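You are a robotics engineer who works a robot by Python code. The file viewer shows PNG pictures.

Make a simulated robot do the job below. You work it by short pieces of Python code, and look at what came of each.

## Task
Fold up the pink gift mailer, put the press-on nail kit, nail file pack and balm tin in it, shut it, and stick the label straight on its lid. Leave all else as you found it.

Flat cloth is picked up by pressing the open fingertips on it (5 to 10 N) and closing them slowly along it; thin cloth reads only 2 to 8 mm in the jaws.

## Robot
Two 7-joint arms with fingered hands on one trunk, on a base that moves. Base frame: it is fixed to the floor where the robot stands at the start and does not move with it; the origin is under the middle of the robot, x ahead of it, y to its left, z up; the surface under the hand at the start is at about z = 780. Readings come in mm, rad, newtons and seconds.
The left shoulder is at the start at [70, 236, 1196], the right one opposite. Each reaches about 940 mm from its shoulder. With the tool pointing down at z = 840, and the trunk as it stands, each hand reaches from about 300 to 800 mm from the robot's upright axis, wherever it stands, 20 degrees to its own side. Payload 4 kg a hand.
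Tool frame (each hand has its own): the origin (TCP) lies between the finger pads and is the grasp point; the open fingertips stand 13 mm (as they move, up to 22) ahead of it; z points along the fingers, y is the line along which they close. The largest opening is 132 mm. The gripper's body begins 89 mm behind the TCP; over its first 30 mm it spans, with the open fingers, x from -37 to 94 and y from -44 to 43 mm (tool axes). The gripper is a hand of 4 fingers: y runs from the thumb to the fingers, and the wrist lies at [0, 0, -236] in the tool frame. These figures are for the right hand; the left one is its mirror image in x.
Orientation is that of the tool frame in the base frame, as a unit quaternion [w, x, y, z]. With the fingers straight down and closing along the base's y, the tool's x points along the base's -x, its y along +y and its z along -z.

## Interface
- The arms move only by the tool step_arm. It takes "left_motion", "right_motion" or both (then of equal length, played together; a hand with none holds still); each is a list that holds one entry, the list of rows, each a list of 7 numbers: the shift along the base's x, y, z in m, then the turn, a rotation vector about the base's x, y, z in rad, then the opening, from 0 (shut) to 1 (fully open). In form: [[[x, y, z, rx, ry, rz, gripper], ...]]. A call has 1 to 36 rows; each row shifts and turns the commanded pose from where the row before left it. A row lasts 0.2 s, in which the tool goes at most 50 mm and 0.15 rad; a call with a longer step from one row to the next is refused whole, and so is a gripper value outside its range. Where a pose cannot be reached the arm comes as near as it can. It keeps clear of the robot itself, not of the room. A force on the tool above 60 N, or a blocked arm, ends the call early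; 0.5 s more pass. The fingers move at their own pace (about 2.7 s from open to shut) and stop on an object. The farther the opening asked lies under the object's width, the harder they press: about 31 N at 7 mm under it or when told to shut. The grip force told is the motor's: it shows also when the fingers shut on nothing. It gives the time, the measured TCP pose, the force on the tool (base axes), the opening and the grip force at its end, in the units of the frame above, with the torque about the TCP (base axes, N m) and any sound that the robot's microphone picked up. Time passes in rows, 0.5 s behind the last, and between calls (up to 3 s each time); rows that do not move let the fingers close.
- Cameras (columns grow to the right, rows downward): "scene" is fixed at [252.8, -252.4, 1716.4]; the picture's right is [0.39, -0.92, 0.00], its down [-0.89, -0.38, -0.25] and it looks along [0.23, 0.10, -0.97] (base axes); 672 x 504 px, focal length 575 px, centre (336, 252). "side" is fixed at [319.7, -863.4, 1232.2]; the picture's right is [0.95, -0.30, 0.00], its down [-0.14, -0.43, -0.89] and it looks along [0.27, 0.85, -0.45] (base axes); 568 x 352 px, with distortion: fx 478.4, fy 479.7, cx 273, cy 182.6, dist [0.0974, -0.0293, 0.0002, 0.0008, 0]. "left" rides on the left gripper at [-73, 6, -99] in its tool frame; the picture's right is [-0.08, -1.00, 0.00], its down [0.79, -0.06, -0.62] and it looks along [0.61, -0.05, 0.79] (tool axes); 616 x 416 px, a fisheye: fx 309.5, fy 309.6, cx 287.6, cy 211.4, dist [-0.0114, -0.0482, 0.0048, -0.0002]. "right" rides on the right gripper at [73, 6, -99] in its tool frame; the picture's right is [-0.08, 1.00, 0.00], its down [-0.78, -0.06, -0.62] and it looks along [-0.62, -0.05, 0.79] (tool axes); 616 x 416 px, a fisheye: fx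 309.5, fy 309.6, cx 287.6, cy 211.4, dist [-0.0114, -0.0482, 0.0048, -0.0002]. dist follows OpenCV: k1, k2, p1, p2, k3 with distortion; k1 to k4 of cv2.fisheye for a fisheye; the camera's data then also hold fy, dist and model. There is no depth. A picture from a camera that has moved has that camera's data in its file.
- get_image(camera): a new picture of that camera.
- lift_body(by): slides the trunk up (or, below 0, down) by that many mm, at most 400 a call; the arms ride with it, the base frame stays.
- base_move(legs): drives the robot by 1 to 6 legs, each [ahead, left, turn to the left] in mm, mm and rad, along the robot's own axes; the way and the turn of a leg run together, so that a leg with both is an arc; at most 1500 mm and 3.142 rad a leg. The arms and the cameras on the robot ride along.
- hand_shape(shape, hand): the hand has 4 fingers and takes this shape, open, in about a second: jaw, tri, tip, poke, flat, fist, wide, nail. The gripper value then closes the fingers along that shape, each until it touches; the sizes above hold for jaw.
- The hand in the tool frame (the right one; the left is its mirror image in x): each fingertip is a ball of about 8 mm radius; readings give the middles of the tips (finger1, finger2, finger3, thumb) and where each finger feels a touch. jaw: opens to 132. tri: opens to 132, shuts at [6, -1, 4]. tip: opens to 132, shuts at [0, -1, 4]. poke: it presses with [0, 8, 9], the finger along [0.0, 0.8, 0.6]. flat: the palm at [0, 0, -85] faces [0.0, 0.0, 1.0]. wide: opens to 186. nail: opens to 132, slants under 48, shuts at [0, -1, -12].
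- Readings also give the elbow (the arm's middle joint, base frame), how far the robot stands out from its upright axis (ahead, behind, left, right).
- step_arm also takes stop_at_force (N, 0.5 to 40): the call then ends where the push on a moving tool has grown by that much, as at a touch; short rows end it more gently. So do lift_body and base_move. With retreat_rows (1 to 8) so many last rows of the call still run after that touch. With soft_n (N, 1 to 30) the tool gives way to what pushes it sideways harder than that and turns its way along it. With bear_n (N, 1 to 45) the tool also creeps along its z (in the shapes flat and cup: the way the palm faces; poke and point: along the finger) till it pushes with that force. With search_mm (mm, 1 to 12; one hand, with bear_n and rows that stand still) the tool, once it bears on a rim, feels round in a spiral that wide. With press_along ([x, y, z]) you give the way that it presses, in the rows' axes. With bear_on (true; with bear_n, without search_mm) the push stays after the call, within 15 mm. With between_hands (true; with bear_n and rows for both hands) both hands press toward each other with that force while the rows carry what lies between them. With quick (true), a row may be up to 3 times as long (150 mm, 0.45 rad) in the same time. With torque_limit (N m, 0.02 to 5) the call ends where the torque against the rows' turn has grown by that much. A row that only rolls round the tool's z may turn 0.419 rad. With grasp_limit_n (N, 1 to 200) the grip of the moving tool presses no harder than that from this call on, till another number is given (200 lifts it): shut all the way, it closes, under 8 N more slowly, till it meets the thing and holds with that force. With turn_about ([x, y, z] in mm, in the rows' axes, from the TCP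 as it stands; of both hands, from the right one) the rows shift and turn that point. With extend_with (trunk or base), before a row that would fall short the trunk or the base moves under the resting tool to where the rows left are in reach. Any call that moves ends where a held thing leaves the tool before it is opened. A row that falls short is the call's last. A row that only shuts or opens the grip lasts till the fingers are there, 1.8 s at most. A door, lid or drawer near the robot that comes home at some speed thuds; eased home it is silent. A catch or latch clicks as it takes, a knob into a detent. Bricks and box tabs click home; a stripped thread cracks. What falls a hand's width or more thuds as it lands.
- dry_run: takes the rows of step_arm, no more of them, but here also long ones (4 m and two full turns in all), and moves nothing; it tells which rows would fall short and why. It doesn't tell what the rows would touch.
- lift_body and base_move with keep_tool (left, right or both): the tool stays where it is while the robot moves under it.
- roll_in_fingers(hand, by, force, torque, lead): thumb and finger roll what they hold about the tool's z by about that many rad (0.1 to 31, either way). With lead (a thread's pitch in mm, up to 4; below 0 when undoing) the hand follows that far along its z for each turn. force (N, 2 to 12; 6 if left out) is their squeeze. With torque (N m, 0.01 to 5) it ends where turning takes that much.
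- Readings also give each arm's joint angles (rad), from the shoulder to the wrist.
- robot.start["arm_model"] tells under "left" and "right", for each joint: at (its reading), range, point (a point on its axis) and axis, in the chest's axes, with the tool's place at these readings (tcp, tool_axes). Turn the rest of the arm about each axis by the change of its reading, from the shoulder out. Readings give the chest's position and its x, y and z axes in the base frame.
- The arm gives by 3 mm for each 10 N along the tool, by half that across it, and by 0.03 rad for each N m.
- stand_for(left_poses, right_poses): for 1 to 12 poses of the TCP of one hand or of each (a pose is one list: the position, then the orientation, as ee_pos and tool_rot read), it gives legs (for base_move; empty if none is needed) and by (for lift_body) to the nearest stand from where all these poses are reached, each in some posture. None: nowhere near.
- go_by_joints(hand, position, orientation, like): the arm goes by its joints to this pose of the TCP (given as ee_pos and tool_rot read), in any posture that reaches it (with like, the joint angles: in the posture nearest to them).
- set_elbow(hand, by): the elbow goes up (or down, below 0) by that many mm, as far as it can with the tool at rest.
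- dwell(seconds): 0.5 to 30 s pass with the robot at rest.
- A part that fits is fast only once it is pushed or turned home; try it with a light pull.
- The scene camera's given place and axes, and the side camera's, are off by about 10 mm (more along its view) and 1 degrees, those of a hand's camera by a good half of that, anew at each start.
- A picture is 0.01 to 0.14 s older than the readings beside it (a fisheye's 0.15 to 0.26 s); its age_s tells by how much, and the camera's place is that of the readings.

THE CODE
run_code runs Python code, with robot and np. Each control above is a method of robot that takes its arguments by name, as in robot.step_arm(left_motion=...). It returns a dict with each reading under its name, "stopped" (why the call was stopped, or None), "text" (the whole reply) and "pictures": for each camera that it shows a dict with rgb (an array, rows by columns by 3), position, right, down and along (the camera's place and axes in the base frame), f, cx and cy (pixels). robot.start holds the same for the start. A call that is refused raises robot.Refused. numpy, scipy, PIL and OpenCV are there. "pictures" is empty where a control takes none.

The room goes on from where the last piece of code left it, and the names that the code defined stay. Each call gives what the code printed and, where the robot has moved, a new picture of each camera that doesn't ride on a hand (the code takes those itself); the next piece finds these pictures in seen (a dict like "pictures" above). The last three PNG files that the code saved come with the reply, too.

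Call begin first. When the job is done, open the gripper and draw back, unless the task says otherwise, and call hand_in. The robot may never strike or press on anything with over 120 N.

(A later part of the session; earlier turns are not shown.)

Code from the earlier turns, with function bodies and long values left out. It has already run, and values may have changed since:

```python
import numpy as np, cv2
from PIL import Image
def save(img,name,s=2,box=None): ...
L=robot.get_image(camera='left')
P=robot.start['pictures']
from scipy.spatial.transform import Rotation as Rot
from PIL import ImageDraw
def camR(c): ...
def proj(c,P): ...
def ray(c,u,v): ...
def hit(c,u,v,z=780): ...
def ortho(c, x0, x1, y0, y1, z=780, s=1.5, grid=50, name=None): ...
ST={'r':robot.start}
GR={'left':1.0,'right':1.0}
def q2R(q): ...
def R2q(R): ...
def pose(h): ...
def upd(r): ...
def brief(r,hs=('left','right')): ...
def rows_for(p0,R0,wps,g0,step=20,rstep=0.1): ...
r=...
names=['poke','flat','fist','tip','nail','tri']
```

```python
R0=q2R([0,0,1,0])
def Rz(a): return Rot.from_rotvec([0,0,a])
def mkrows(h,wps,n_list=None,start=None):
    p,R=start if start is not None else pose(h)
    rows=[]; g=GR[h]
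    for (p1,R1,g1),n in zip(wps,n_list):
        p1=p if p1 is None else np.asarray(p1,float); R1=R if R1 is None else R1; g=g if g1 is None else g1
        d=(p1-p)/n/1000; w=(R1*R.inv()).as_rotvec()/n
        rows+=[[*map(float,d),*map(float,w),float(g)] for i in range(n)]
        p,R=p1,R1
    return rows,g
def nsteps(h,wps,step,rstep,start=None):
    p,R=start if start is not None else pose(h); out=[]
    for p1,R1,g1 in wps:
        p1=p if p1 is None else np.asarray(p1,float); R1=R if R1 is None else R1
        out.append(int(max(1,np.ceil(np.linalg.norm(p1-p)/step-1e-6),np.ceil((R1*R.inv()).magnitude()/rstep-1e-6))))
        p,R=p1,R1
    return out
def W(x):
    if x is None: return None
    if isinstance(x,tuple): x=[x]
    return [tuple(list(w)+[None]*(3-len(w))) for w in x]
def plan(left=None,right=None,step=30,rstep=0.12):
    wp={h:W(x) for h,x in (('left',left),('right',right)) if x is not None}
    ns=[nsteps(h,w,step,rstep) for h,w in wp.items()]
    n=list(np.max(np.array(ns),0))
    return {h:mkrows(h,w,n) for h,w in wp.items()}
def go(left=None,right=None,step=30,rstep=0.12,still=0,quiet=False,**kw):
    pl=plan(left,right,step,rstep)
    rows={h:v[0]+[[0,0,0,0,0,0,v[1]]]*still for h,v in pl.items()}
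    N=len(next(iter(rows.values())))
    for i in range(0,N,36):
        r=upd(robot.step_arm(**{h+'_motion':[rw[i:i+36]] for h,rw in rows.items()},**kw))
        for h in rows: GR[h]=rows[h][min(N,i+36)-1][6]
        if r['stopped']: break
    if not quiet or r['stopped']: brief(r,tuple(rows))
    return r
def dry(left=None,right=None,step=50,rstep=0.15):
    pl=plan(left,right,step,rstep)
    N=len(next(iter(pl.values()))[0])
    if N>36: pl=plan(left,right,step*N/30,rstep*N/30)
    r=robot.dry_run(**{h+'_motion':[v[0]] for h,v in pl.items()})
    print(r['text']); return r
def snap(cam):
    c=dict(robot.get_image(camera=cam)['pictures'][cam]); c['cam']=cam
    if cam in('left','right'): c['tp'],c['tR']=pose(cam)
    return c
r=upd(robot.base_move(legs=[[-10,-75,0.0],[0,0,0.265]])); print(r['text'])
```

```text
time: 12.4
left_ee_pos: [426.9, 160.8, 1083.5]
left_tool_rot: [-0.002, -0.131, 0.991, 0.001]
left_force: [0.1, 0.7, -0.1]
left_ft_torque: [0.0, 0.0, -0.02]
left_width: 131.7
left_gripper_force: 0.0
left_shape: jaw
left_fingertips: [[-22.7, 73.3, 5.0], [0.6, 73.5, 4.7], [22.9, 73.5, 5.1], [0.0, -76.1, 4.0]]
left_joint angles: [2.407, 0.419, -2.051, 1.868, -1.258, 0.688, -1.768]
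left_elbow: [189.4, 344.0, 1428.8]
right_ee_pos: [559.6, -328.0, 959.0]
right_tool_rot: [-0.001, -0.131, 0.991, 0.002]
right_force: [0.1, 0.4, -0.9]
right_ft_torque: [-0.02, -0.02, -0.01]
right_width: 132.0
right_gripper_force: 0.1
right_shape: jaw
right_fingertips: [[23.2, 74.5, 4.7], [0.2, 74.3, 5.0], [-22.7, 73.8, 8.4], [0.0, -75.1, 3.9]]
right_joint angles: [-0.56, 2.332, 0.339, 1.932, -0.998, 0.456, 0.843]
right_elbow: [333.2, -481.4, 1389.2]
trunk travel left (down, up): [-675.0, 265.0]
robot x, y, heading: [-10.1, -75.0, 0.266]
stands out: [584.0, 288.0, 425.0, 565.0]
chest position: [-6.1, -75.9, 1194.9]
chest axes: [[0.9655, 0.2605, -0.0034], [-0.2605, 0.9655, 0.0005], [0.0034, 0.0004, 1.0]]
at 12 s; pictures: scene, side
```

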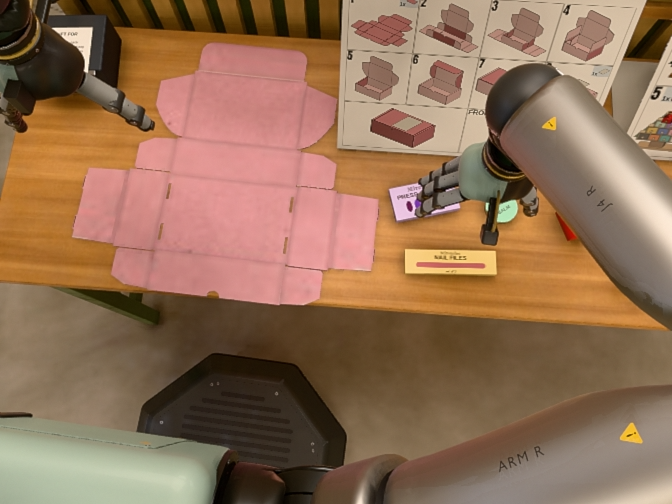

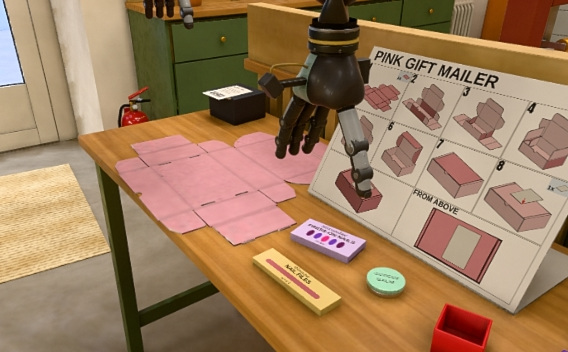

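```python
SC1={k:dict(v,cam=k) for k,v in seen.items()}
TH=0.266; TO=np.array([-10.,-75,0])
def T(u,v,z): return TO+Rz(TH).apply([u,v,z])
def Ti(p): return Rz(-TH).apply(np.asarray(p,float)-TO)
def D(psi=0,tilt=(0,0,0)): return Rz(TH)*Rot.from_rotvec(tilt)*Rz(psi)*R0
CAL=[]
def still(s=0.5): return upd(robot.dwell(seconds=s))
CAL.append(snap('left'))
for (u,v,z,psi) in [(560,60,1000,0),(520,90,950,0.8),(490,130,950,1.57),(440,60,950,2.4),(400,0,950,3.14),(520,30,950,3.14)]:
    r=go(left=(T(u,v,z),D(psi)),quiet=True)
    print(np.round(Ti(r['left_ee_pos']),1),r['left_joint angles'],(pose('left')[1]*D(psi).inv()).as_rotvec().round(3))
    CAL.append(snap('left'))
def sheet(ims,name,cols=3,s=0.9):
    ims=[i['rgb'] if isinstance(i,dict) else np.asarray(i) for i in ims]
    H=max(i.shape[0] for i in ims); Wd=max(i.shape[1] for i in ims)
    rows=(len(ims)+cols-1)//cols; out=np.zeros((rows*H,cols*Wd,3),np.uint8)
    for k,i in enumerate(ims): out[(k//cols)*H:(k//cols)*H+i.shape[0],(k%cols)*Wd:(k%cols)*Wd+i.shape[1]]=i
    save(out,name,s)
sheet(CAL[1:],'a.png')
```

```text
[561.4  59.4 999.6] [2.178, 0.199, -2.129, 1.56, -1.159, 0.597, -1.826] [ 0.003  0.004 -0.003]
[520.3  92.2 951.9] [2.065, 0.367, -2.026, 1.785, -1.213, 0.384, -0.949] [ 0.006 -0.003  0.005]
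[489.2 128.6 948.1] [2.07, 0.508, -2.004, 1.951, -1.244, 0.323, -0.166] [ 0.004 -0.008 -0.001]
[440.2  60.4 950. ] [2.047, 0.372, -1.901, 2.039, -1.237, 0.325, 0.913] [-0.    -0.002  0.003]
[ 4.004e+02 -9.000e-01  9.517e+02] [2.021, 0.222, -1.813, 2.054, -1.237, 0.318, 1.838] [-0.002 -0.002  0.002]
[520.3  29.2 950.8] [2.012, 0.22, -1.96, 1.67, -1.244, 0.403, 1.429] [ 0.003  0.01  -0.004]
at 23 s; pictures: scene, side, a.png
```

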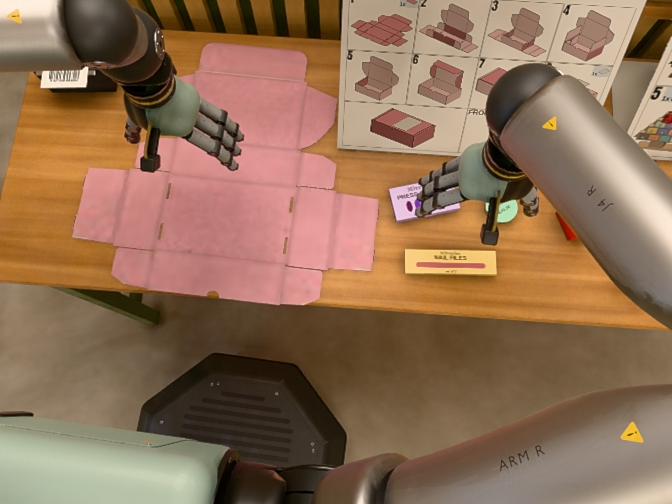

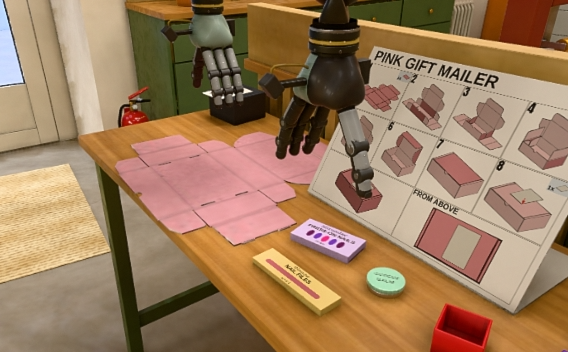

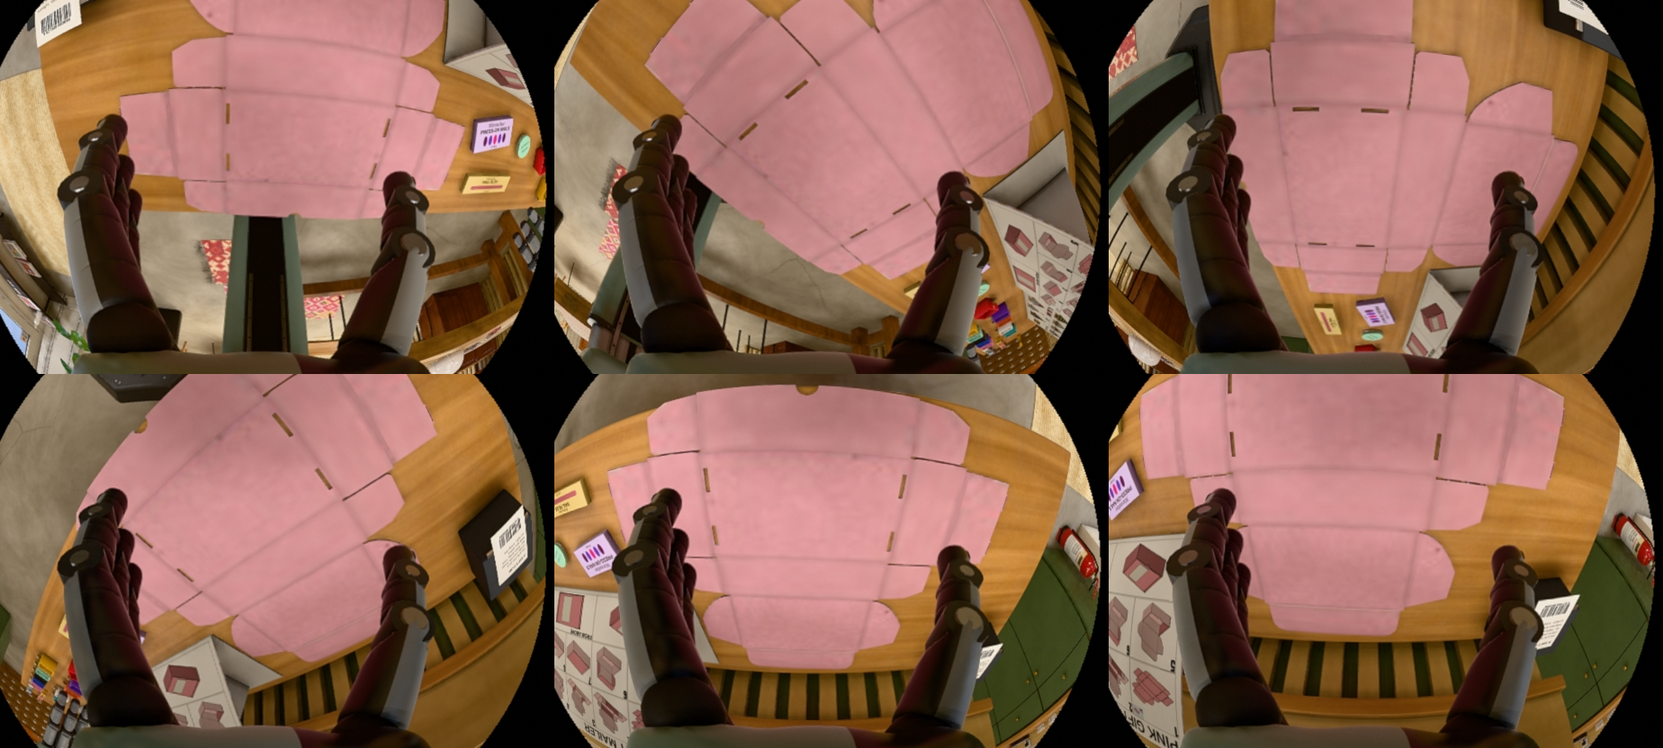

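```python
go(left=[(T(430,150,1000),D(3.14)),(T(400,330,1030),D(3.14))],quiet=True)
n0=len(CAL)
for (u,v,z,psi) in [(440,-250,980,0),(400,-40,950,0),(520,-40,960,0),(450,-110,950,0.8),(480,-140,950,1.57),(520,-60,960,2.4)]:
    r=go(right=(T(u,v,z),D(psi)),quiet=True); r=still(0.5)
    print(np.round(Ti(r['right_ee_pos']),1),r['right_joint angles'],(pose('right')[1]*D(psi).inv()).as_rotvec().round(3))
    CAL.append(snap('right'))
sheet(CAL[n0:],'a.png')
```

```text
[ 438.9 -249.7  980.3] [-0.674, 2.396, 0.747, 2.19, -1.1, 0.422, 1.279] [ 0.002  0.002 -0.003]
[ 415.4 -126.   962.3] [-1.147, 2.56, 1.365, 2.194, -1.391, 0.298, 1.595] [-0.004 -0.003  0.003]
[ 416.7 -124.3  962.7] [-1.147, 2.557, 1.365, 2.189, -1.386, 0.302, 1.59] [0.004 0.001 0.003]
[ 423.5 -122.1  960.6] [-1.14, 2.562, 1.339, 2.166, -1.363, 0.297, 1.4] [ 0.013  0.005 -0.625]
[ 470.1 -140.   951.6] [-1.147, 2.562, 1.26, 2.011, -1.344, 0.286, 0.072] [ 0.011  0.004 -0.234]
[ 470.2 -138.5  951.8] [-1.143, 2.562, 1.258, 2.012, -1.339, 0.281, 0.049] [ 1.300e-02  1.000e-03 -1.037e+00]
at 37 s; pictures: scene, side, a.png
```

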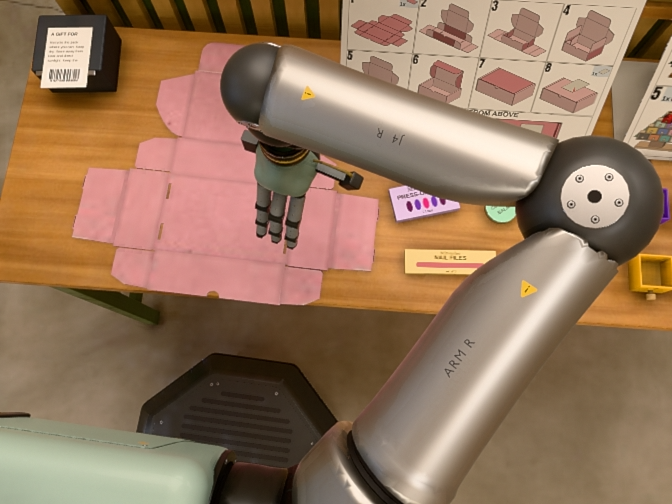

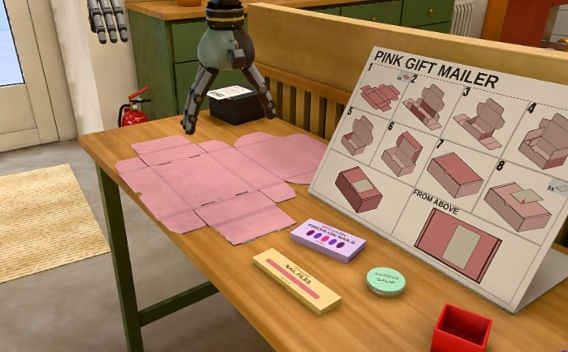

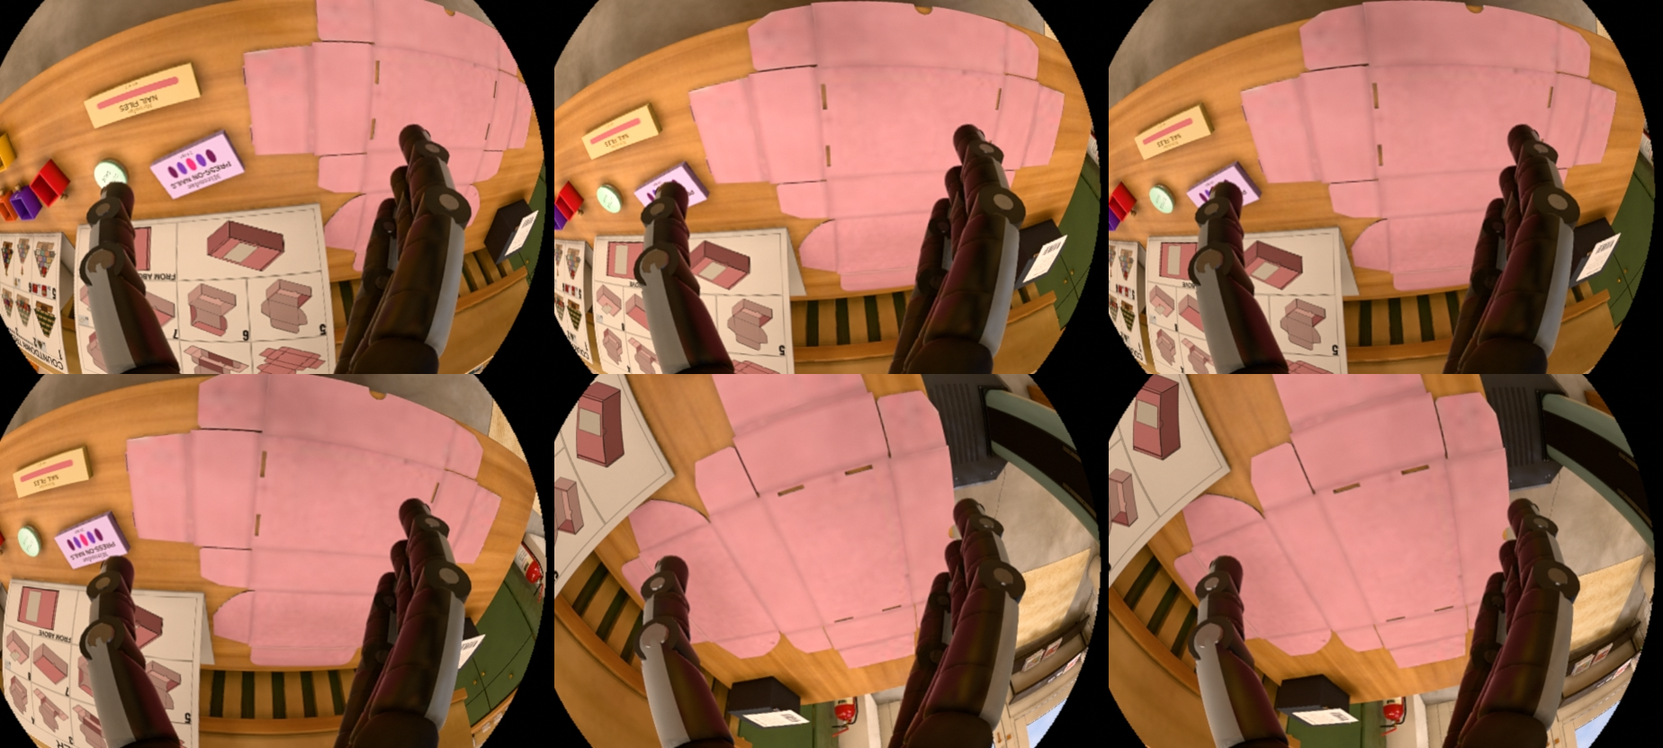

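```python
from scipy.optimize import least_squares
AM=robot.start['arm_model']
def chest():
    r=ST['r']; return np.array(r['chest position'],float), np.array(r['chest axes'],float)
def fk(h,q,ch=None,full=False):
    m=AM[h]; cp,ca=ch if ch is not None else chest()
    Rm=np.eye(3); t=np.zeros(3); pts=[]
    for i in range(7):
        a=np.array(m['axis'][i],float); a/=np.linalg.norm(a); p=np.array(m['point'][i],float)
        pts.append(Rm@p+t)
        Ri=cv2.Rodrigues(a*(q[i]-m['at'][i]))[0]
        t=t+Rm@(p-Ri@p); Rm=Rm@Ri
    tcp=Rm@np.array(m['tcp'])+t; ax=Rm@np.array(m['tool_axes']).T
    C=ca.T
    if full: return cp+C@tcp, C@ax, np.array([cp+C@x for x in pts])
    return cp+C@tcp, C@ax
for h in ('left','right'):
    p,A,pts=fk(h,ST['r'][h+'_joint angles'],full=True)
    print(p.round(1),pose(h)[0],(Rot.from_matrix(A)*pose(h)[1].inv()).as_rotvec().round(3),pts[3].round(),ST['r'][h+'_elbow'])
print(chest())
def ik(h,p,R,q0,ch=None,margin=0.03,w=0.3):
    rg=np.array(AM[h]['range']); lo=rg[:,0]+margin; hi=rg[:,1]-margin; Rm=R.as_matrix(); q0=np.clip(q0,lo+1e-3,hi-1e-3)
    def f(q):
        a,A=fk(h,q,ch); return np.r_[a-p,300*cv2.Rodrigues(A@Rm.T)[0].ravel(),w*(q-q0)]
    s=least_squares(f,q0,bounds=(lo,hi)); return s.x,np.linalg.norm(s.fun[:6])
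q,e=ik('right',T(420,-330,1080),D(0),np.array([2.1,0.5,-2.0,1.9,-1.2,0.4,0.8])); print(q.round(2),e,Ti(fk('right',q,full=True)[2][3]))
q,e=ik('right',T(420,-330,1080),D(0),np.array(ST['r']['right_joint angles'])); print(q.round(2),e,Ti(fk('right',q,full=True)[2][3]))
print(r['text'])
```

```text
[ 283.8  353.7 1029.3] [ 287.5  351.9 1028.6] [-0.001 -0.001 -0.   ] [  24.  488. 1344.] [23.1, 487.2, 1343.3]
[478.  -83.6 954.2] [480.1 -85.  951.8] [ 0.002 -0.004 -0.002] [ 434. -367. 1315.] [436.7, -368.7, 1315.9]
(array([  -7. ,  -72.7, 1195.1]), array([[ 9.655e-01,  2.604e-01, -3.100e-03],
       [-2.604e-01,  9.655e-01, -7.000e-04],
       [ 2.800e-03,  1.500e-03,  1.000e+00]]))
[ 2.76  0.91 -2.45  2.1  -1.4   0.62  0.94] 0.0004762384434130764 [ 176.39361999 -493.50740659 1400.8286587 ]
[-0.36  2.25  0.65  2.1  -1.37  0.63  0.94] 0.0004332650654923177 [ 173.54575939 -490.10371403 1406.53460387]
time: 37.2
left_ee_pos: [287.5, 351.9, 1028.6]
left_tool_rot: [0.003, 0.991, 0.134, 0.003]
left_force: [0.0, -0.4, -0.9]
left_mean force: [-0.2, 0.04, 0.29]
left_ft_torque: [0.01, 0.0, 0.02]
left_width: 131.7
left_gripper_force: 0.0
left_shape: jaw
left_fingertips: [[-22.7, 73.3, 5.0], [0.6, 73.5, 4.7], [22.9, 73.5, 5.1], [0.0, -76.1, 4.0]]
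left_joint angles: [2.621, 1.079, -2.323, 2.238, -1.47, 0.473, 1.011]
left_elbow: [23.1, 487.2, 1343.3]
right_ee_pos: [480.1, -85.0, 951.8]
right_tool_rot: [-0.006, 0.727, -0.686, -0.002]
right_force: [0.1, 0.6, 0.7]
right_mean force: [-0.34, 0.35, -0.01]
right_ft_torque: [-0.01, -0.02, -0.01]
right_width: 132.0
right_gripper_force: 0.0
right_shape: jaw
right_fingertips: [[23.2, 74.5, 4.7], [0.2, 74.3, 5.0], [-22.7, 73.8, 8.4], [0.0, -75.1, 3.9]]
right_joint angles: [-1.143, 2.562, 1.258, 2.012, -1.339, 0.281, 0.049]
right_elbow: [436.7, -368.7, 1315.9]
trunk travel left (down, up): [-675.0, 265.0]
robot x, y, heading: [-10.1, -75.0, 0.266]
stands out: [559.0, 288.0, 612.0, 473.0]
chest position: [-7.0, -72.7, 1195.1]
chest axes: [[0.9655, 0.2604, -0.0031], [-0.2604, 0.9655, -0.0007], [0.0028, 0.0015, 1.0]]
at 37 s; pictures: none, as the robot has not moved
```

```python
def orthoT(c,u0,u1,v0,v1,z=782,s=2.,F=None):
    F=F or T
    Wd=int(round((v1-v0)*s)); H=int(round((u1-u0)*s))
    V,U=np.meshgrid(v1-(np.arange(Wd)+.5)/s,u1-(np.arange(H)+.5)/s)
    o=F(0,0,0); a=F(1,0,0)-o; b=F(0,1,0)-o; cc=F(0,0,1)-o
    Pw=o+U.ravel()[:,None]*a+V.ravel()[:,None]*b+z*cc
    uv=proj(c,Pw).astype(np.float32)
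    return cv2.remap(np.ascontiguousarray(c['rgb']),uv[:,0].reshape(H,Wd),uv[:,1].reshape(H,Wd),cv2.INTER_CUBIC)
def gridT(im,u0,u1,v0,v1,s,grid=50):
    im=Image.fromarray(im); d=ImageDraw.Draw(im)
    for x in range(int(np.ceil(u0/grid))*grid,int(u1)+1,grid):
        for y in range(int(np.ceil(v0/grid))*grid,int(v1)+1,grid):
            u=(v1-y)*s-.5; v=(u1-x)*s-.5
            d.line([u-3,v,u+3,v],fill=(0,0,255)); d.line([u,v-3,u,v+3],fill=(0,0,255))
        d.text((2,(u1-x)*s-5),str(x),fill=(0,255,255))
    for y in range(int(np.ceil(v0/grid))*grid,int(v1)+1,grid): d.text(((v1-y)*s-8,2),str(y),fill=(0,255,255))
    return np.asarray(im)
box=(300,900,-320,320)
sheet([gridT(orthoT(c,*box,s=0.9),*box,0.9) for c in [SC1['scene'],CAL[1],CAL[3],CAL[5],CAL[8],CAL[11]]],'a.png',s=1)
save(gridT(orthoT(SC1['scene'],*box,s=2),*box,2),'b.png',1)
```

```text
at 37 s; pictures: a.png, b.png
```

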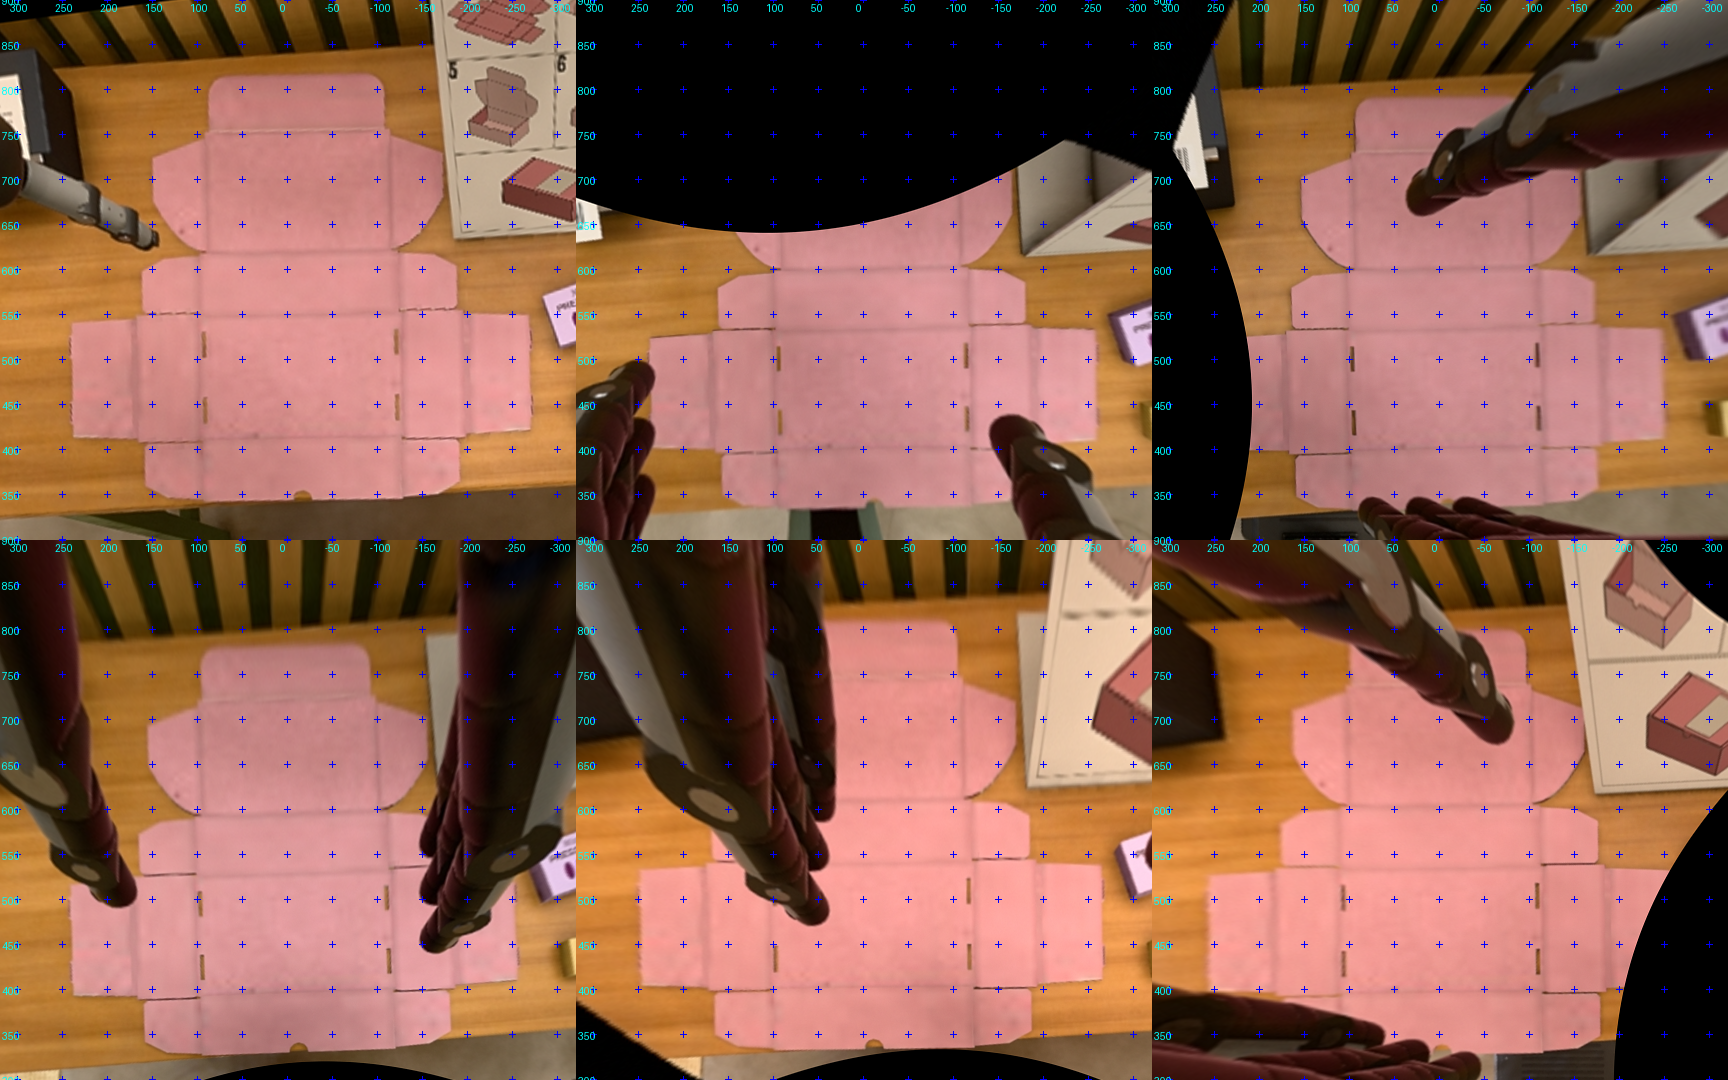

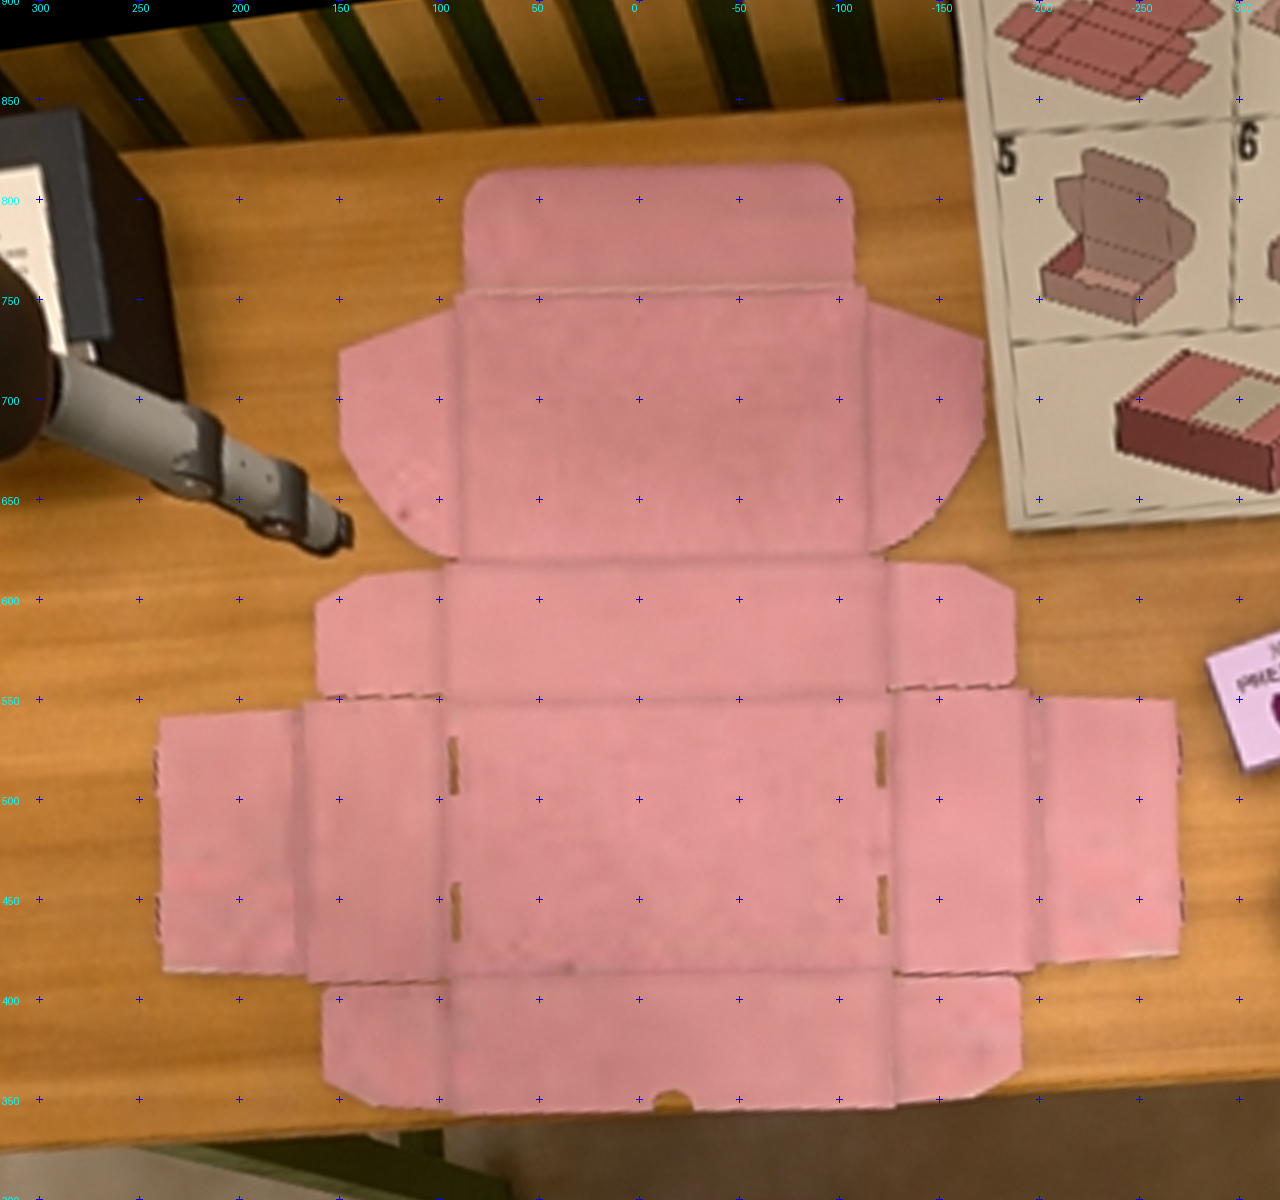

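```python
ref=SC1['scene']
fp=[(454,765),(456,912),(881,760),(883,905),(440,695),(443,982),(890,689),(896,973),(310,700),(315,983),(1022,688),(1025,972),(161,718),(163,972),(1174,701),(1179,955),
    (673,1100),(325,590),(1005,582),(330,1088),(1010,1080),(447,563),(880,555),(340,352),(983,342),(458,303),(862,295),(475,180),(843,177)]
feat=np.array([T(900-(y+.5)/2,320-(x+.5)/2,782) for x,y in fp])
refpix=proj(ref,feat)
views=[SC1['scene'],SC1['side']]+CAL[1:]
def corr(c,x):
    # x: 3 shift (camera axes), 3 rotvec (camera axes)
    d=dict(c); Rc=camR(c); Rn=Rc@cv2.Rodrigues(np.asarray(x[3:6],float))[0]
    d['position']=np.asarray(c['position'],float)+Rc@x[:3]; d['right'],d['down'],d['along']=Rn.T
    return d
CX={k:np.zeros(6) for k in ('scene','side','left','right')}
def C(c,cam=None): return corr(c,CX[cam or c['cam']])
def chan(im):
    f=im.astype(np.float32)+3
    return cv2.GaussianBlur(np.log(f[...,2])-0.3*np.log(f[...,1]),(0,0),1.0)
def patch(c,P,r,s=2):
    u,v,z=Ti(P); return orthoT(c,u-r,u+r,v-r,v+r,z,s)
def match_all(feat,rad,thr=0.8):
    obs=[]
    for j,Pf in enumerate(feat):
        t=chan(patch(C(ref),Pf,20))
        for i,c in enumerate(views):
            if i==0: obs.append((0,j,*proj(C(ref),Pf)[0])); continue
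            cc=C(c); im=patch(cc,Pf,20+rad)
            m=cv2.matchTemplate(chan(im),t,cv2.TM_CCOEFF_NORMED); _,mx,_,(x,y)=cv2.minMaxLoc(m)
            if mx<thr or x in(0,m.shape[1]-1) or y in(0,m.shape[0]-1): continue
            sub=im[y:y+80,x:x+80].astype(int).sum(2)
            if (sub<130).mean()>0.04: continue
            dx=0.5*(m[y,x-1]-m[y,x+1])/(m[y,x-1]-2*m[y,x]+m[y,x+1]); dy=0.5*(m[y-1,x]-m[y+1,x])/(m[y-1,x]-2*m[y,x]+m[y+1,x])
            u,v,z=Ti(Pf); Q=T(u-((y+dy)/2-rad),v-((x+dx)/2-rad),z)
            obs.append((i,j,*proj(cc,Q)[0]))
    return np.array(obs)
cams=['scene','side','left','right']
def ba(obs,feat,z0):
    nv=len(views); nf=len(feat)
    def un(x): return x[:24].reshape(4,6),x[24],x[25:25+2*nf].reshape(nf,2),x[25+2*nf:].reshape(nv,6)
    def f(x):
        cx,z,xy,vx=un(x); Pw=np.c_[xy,np.full(nf,z)]; res=[]
        for i,c in enumerate(views):
            o=obs[obs[:,0]==i]
            if len(o): res.append(np.clip(proj(corr(c,cx[cams.index(c['cam'])]+vx[i]),Pw[o[:,1].astype(int)])-o[:,2:],-200,200).ravel()/0.6)
        res.append((cx/np.array([10,10,15,.017,.017,.017])*np.array([1,1,1.7,1.7])[:,None]).ravel())
        res.append((vx/np.array([.7,.7,.7,.002,.002,.002])).ravel())
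        return np.concatenate(res)
    x0=np.r_[np.array([CX[k] for k in cams]).ravel(),z0,feat[:,:2].ravel(),np.zeros(nv*6)]
    s=least_squares(f,x0,loss='soft_l1',x_scale='jac',max_nfev=40)
    cx,z,xy,vx=un(s.x)
    for k,v in zip(cams,cx): CX[k]=v
    print('n',len(obs),'med',np.median(np.abs(s.fun[:2*len(obs)]))*.6,'z',z)
    return np.c_[xy,np.full(nf,z)],z,vx
z0=782
for rad in (32,12,6):
    obs=match_all(feat,rad); feat,z0,vx=ba(obs,feat,z0)
    print(np.bincount(obs[:,0].astype(int)))
for k in cams: print(k,CX[k].round(4))
print(vx.round(3))
```

```text
n 280 med 0.1300948239470685 z 782.1688296789232
[29 15 18 17 22 16 21 15 22 21 21 21 20 22]
n 294 med 0.12971394266374148 z 781.6823717306232
[29 23 20 17 22 16 24 15 23 21 21 21 20 22]
n 289 med 0.12063710821564655 z 781.712311749537
[29 23 18 17 22 16 24 15 22 21 21 21 20 20]
scene [-1.72450e+00  1.11448e+01 -4.61480e+00 -5.70000e-03 -5.10000e-03
  2.40000e-03]
side [-2.9939e+00  4.7465e+00  1.2380e-01 -7.1000e-03 -2.3000e-03 -2.9000e-03]
left [ 7.737e-01  8.600e-03 -9.520e+00 -6.500e-03 -9.400e-03  8.000e-04]
right [ 8.7730e-01 -5.4992e+00 -4.2434e+00  3.4000e-03 -2.9000e-03 -3.1000e-03]
[[-8.000e-03  3.700e-02 -1.000e-02 -0.000e+00 -0.000e+00  0.000e+00]
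 [-1.400e-02  2.100e-02  0.000e+00 -0.000e+00 -0.000e+00 -0.000e+00]
 [-2.200e-02  8.380e-01 -1.130e-01 -3.000e-03  0.000e+00  0.000e+00]
 [-1.050e-01 -1.860e-01  1.280e-01  2.000e-03 -0.000e+00 -2.000e-03]
 [ 5.900e-02 -5.420e-01 -3.420e-01 -1.000e-03 -1.000e-03  2.000e-03]
 [-1.240e-01  8.250e-01  5.080e-01  0.000e+00  1.000e-03 -1.000e-03]
 [ 3.770e-01  1.430e-01  5.300e-02 -0.000e+00 -3.000e-03  1.400e-02]
 [-1.350e-01 -1.181e+00 -2.230e-01  2.000e-03  2.000e-03 -1.000e-03]
 [ 4.300e-02 -3.110e-01  1.960e-01 -0.000e+00 -0.000e+00 -0.000e+00]
 [ 2.400e-02  1.730e-01  7.380e-01 -0.000e+00  0.000e+00 -1.000e-03]
 [ 4.670e-01 -2.140e-01 -3.950e-01 -0.000e+00  1.000e-03  0.000e+00]
 [-3.510e-01  2.980e-01  4.190e-01 -0.000e+00 -1.000e-03  1.000e-03]
 [-5.500e-02 -4.700e-02 -2.100e-01  1.000e-03 -0.000e+00 -0.000e+00]
 [-7.400e-02  3.800e-02 -8.270e-01  0.000e+00  0.000e+00  0.000e+00]]
at 37 s; pictures: none, as the robot has not moved
```

```python
VC=[corr(c,CX[c['cam']]+vx[i]) for i,c in enumerate(views)]
ft=np.array([Ti(p) for p in feat]); print(ft[:4].round(1))
ctr=ft[:4].mean(0); ang=np.arctan2(*( (ft[0]+ft[1]-ft[2]-ft[3])[[0,1]]*[-1,1] )); print(ctr,ang)
BO=T(ctr[0],ctr[1],0); BA=TH+ang
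def Bf(u,v,z): return BO+Rz(BA).apply([u,v,z])
def Bi(p): return Rz(-BA).apply(np.asarray(p,float)-BO)
def composite(cs,box,s,z,F):
    ims=np.array([orthoT(c,*box,z=z,s=s,F=F).astype(np.float32) for c in cs])
    u0,u1,v0,v1=box; H,Wd=ims.shape[1:3]
    V,U=np.meshgrid(v1-(np.arange(Wd)+.5)/s,u1-(np.arange(H)+.5)/s)
    w=[]
    for c,im in zip(cs,ims):
        p=Rz(-BA).apply(c['position']-BO); d2=(U-p[0])**2+(V-p[1])**2+(p[2]-z)**2
        ok=cv2.erode((cv2.GaussianBlur(im[...,0],(0,0),3)>125).astype(np.uint8),np.ones((25,25)))
        w.append((ok+1e-4)*(c['f']**2/d2)**3)
    w=np.array(w)[...,None]
    return np.clip((ims*w).sum(0)/w.sum(0),0,255).astype(np.uint8)
box=(-160,360,-280,280)
im=composite(VC[:1]+VC[2:],box,2.6,781.7,Bf)
save(gridT(im,*box,2.6,grid=20),'a.png',1)
```

```text
[[ 500.3   98.2  781.7]
 [ 425.9   97.3  781.7]
 [ 501.4 -116.1  781.7]
 [ 428.  -117.2  781.7]]
[463.89799899  -9.44320482 781.71231175] 0.007415393900685223
at 37 s; pictures: a.png
```

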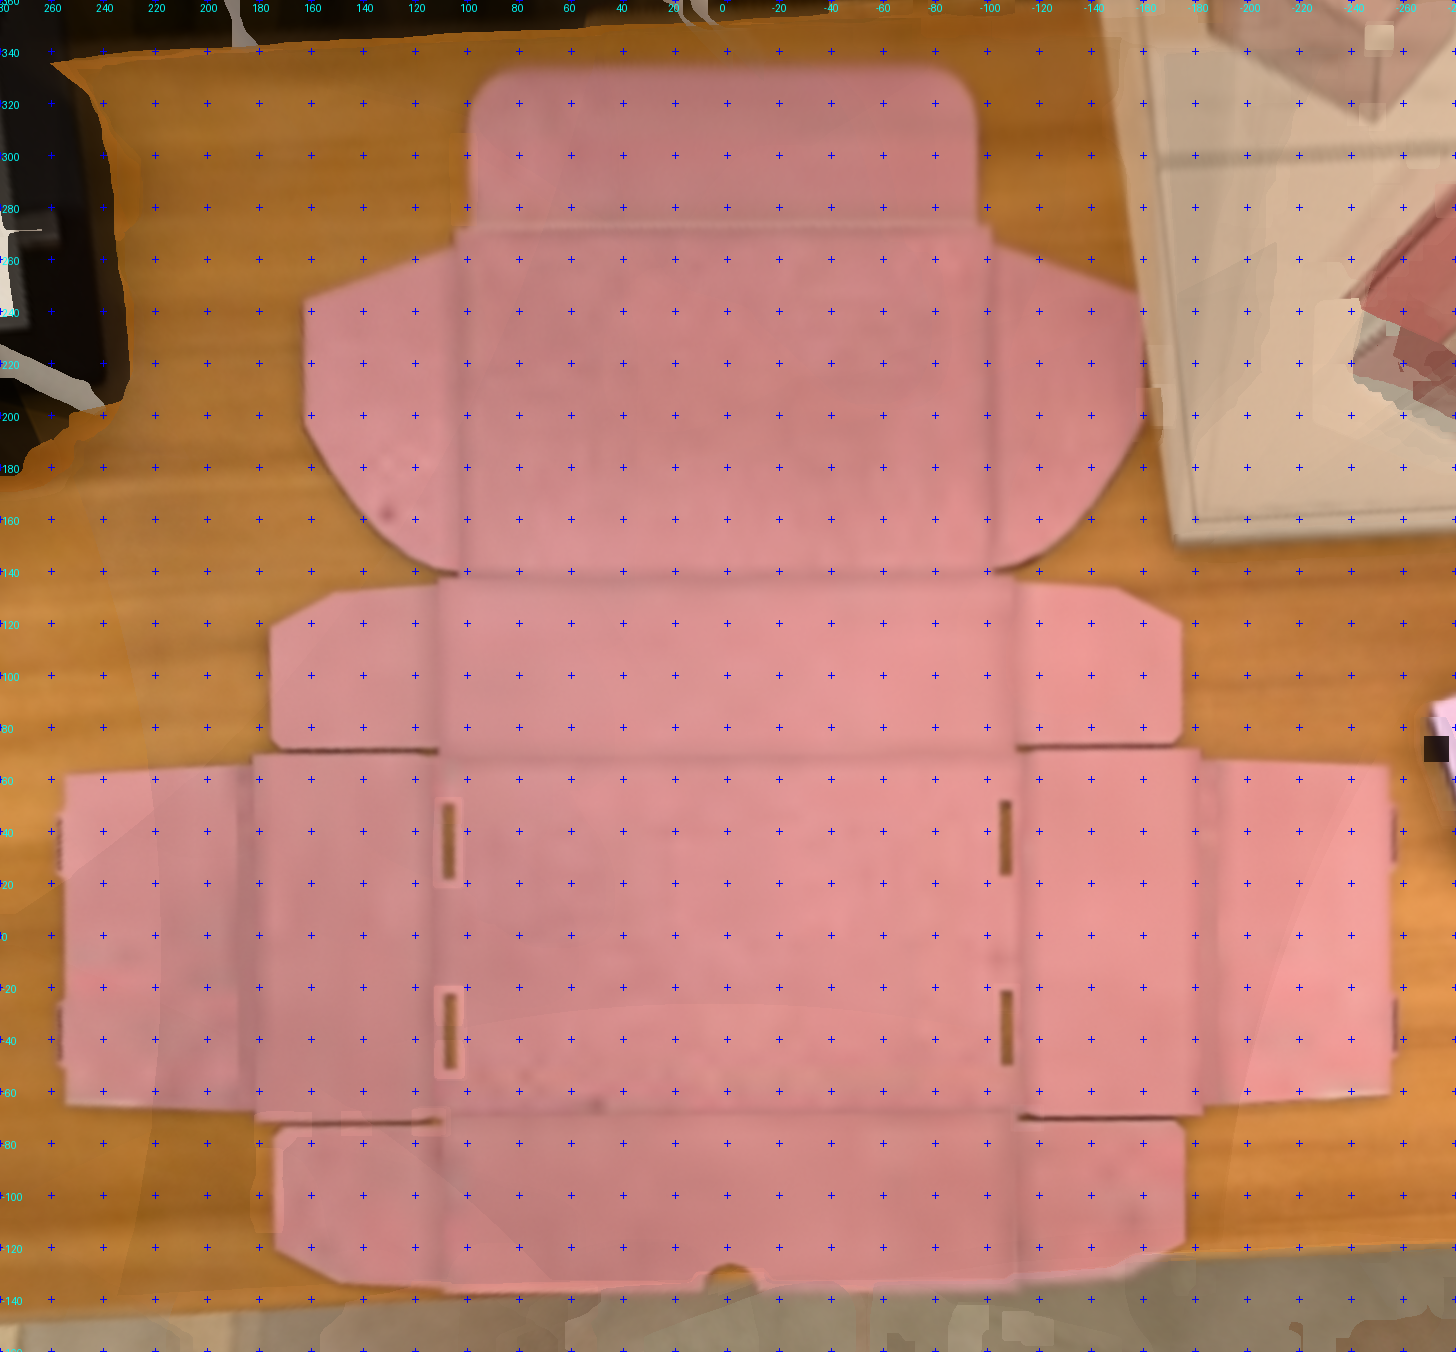

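```python
r=upd(robot.lift_body(by=120)); brief(r)
go(right=(T(400,-300,1120),D(0.6)))
q0=np.array(ST['r']['right_joint angles']); print(q0)
q1,e=ik('right',T(400,-300,1120),D(0.6),np.array([2.5,0.7,-2.2,2.0,-1.2,0.4,0.3])); print(q1.round(2),e)
for t in np.linspace(0,1,9):
    p,A,pts=fk('right',q0+(q1-q0)*t,full=True); print(Ti(p).round(),Ti(pts[3]).round(),A[:,2].round(2))
```

```text
t=39.3 stop=None
 left p=[288.6, 351.8, 1148.6] F=[0.0, 0.7, 0.8] T=[0.03, -0.02, -0.02] w=131.7 g=0.1
 right p=[481.5, -85.3, 1071.7] F=[-0.2, -0.2, -0.3] T=[0.02, 0.0, 0.0] w=132.0 g=0.1
t=41.1 stop=None
 right p=[453.5, -261.1, 1119.8] F=[-0.1, 0.1, 0.2] T=[0.02, 0.06, 0.01] w=132.0 g=0.1
[-0.511  2.189  0.698  2.295 -1.25   0.449  0.555]
[ 2.53  0.98 -2.33  2.27 -1.33  0.43  0.54] 0.0001519640677435338
[ 395. -299. 1123.] [ 194. -506. 1493.] [ 0.    0.01 -1.  ]
[ 383. -362. 1133.] [ 118. -540. 1474.] [ 0.05  0.09 -1.  ]
[ 370. -377. 1120.] [  71. -565. 1425.] [ 0.06  0.23 -0.97]
[ 369. -351. 1101.] [  64. -579. 1367.] [ 0.03  0.38 -0.92]
[ 377. -300. 1089.] [  94. -582. 1323.] [-0.04  0.48 -0.87]
[ 382. -249. 1087.] [ 144. -575. 1312.] [-0.12  0.49 -0.86]
[ 385. -224. 1089.] [ 193. -559. 1340.] [-0.15  0.4  -0.9 ]
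[ 390. -240. 1096.] [ 219. -537. 1400.] [-0.11  0.22 -0.97]
[ 400. -300. 1120.] [ 206. -510. 1476.] [-0. -0. -1.]
at 41 s; pictures: scene, side
```

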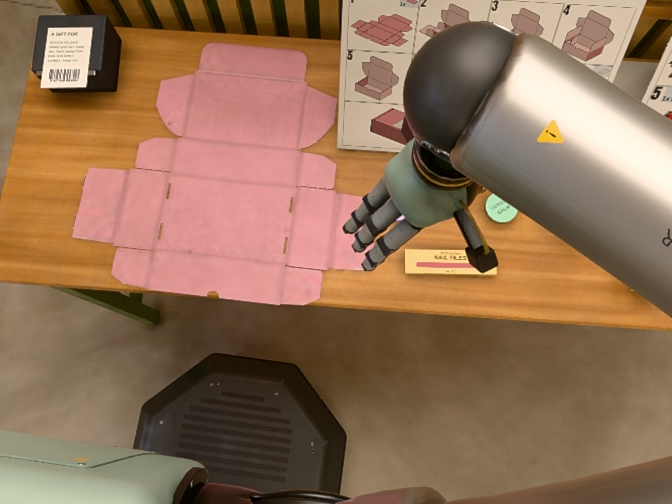

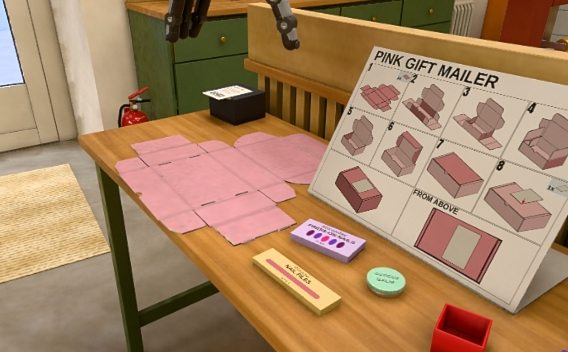

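```python
def gj(h,p,R,like=None):
    kw={} if like is None else {'like':[float(x) for x in like]}
    r=upd(robot.go_by_joints(hand=h,position=[float(x) for x in p],orientation=R2q(R),**kw)); brief(r,(h,)); print(r[h+'_joint angles']); return r
gj('right',T(400,-300,1120),D(0.6),q1)
def shape(h,s):
    upd(robot.hand_shape(shape=s,hand=h)); GR[h]=1.0; r=still(1.0); print(h,s,r[h+'_fingertips'],r[h+'_width'])
shape('right','nail')
def grip(h,g,n=3,**kw):
    r=upd(robot.step_arm(**{h+'_motion':[[[0,0,0,0,0,0,float(g)]]*n]},**kw)); GR[h]=g; return r
go(right=(T(430,-300,930),D(1.3)))
ims=[];ims2=[]
for g in (0.6,0.4,0.33,0.25,0.1,0):
    r=grip('right',g,6); print(g,r['right_width'],r['right_fingertips'])
    ims.append(snap('side')['rgb'][60:260,200:400]); ims2.append(snap('right'))
sheet(ims,'a.png',s=2.6); sheet(ims2,'b.png')
```

```text
t=48.2 stop=None
 right p=[454.2, -259.4, 1120.2] F=[0.0, -0.7, -0.8] T=[0.0, -0.02, 0.01] w=132.0 g=0.1
[2.508, 0.995, -2.295, 2.285, -1.351, 0.419, 0.553]
right nail [[24.2, 102.2, -11.9], [0.2, 74.3, 5.0], [-22.7, 102.1, -11.9], [0.0, -75.1, 3.9]] 131.9
t=51.9 stop=None
 right p=[484.1, -251.2, 929.0] F=[-1.1, -0.2, 0.9] T=[0.03, -0.03, 0.02] w=131.9 g=0.0
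0.6 79.8 [[22.7, 99.9, -9.5], [0.1, 46.0, 4.6], [-23.2, 102.1, -10.7], [0.0, -50.4, 3.5]]
0.4 52.6 [[24.1, 102.7, -12.1], [0.2, 34.7, -7.1], [-22.8, 98.5, -9.1], [0.5, -35.8, -8.5]]
0.33 42.2 [[22.8, 98.6, -8.6], [-0.2, 30.0, -11.1], [-22.9, 102.9, -11.9], [0.3, -30.9, -12.0]]
0.25 33.0 [[22.8, 98.6, -8.6], [-0.2, 23.5, -11.3], [-22.1, 100.9, -11.4], [0.2, -25.9, -13.6]]
0.1 12.6 [[23.1, 103.1, -11.9], [0.4, 14.5, -10.9], [-23.5, 103.1, -12.6], [0.4, -15.9, -13.1]]
0 0.0 [[24.0, 85.8, 0.8], [-0.2, 4.1, -12.0], [-23.1, 85.8, 0.2], [-0.6, -7.3, -13.8]]
at 65 s; pictures: scene, side, a.png, b.png
```

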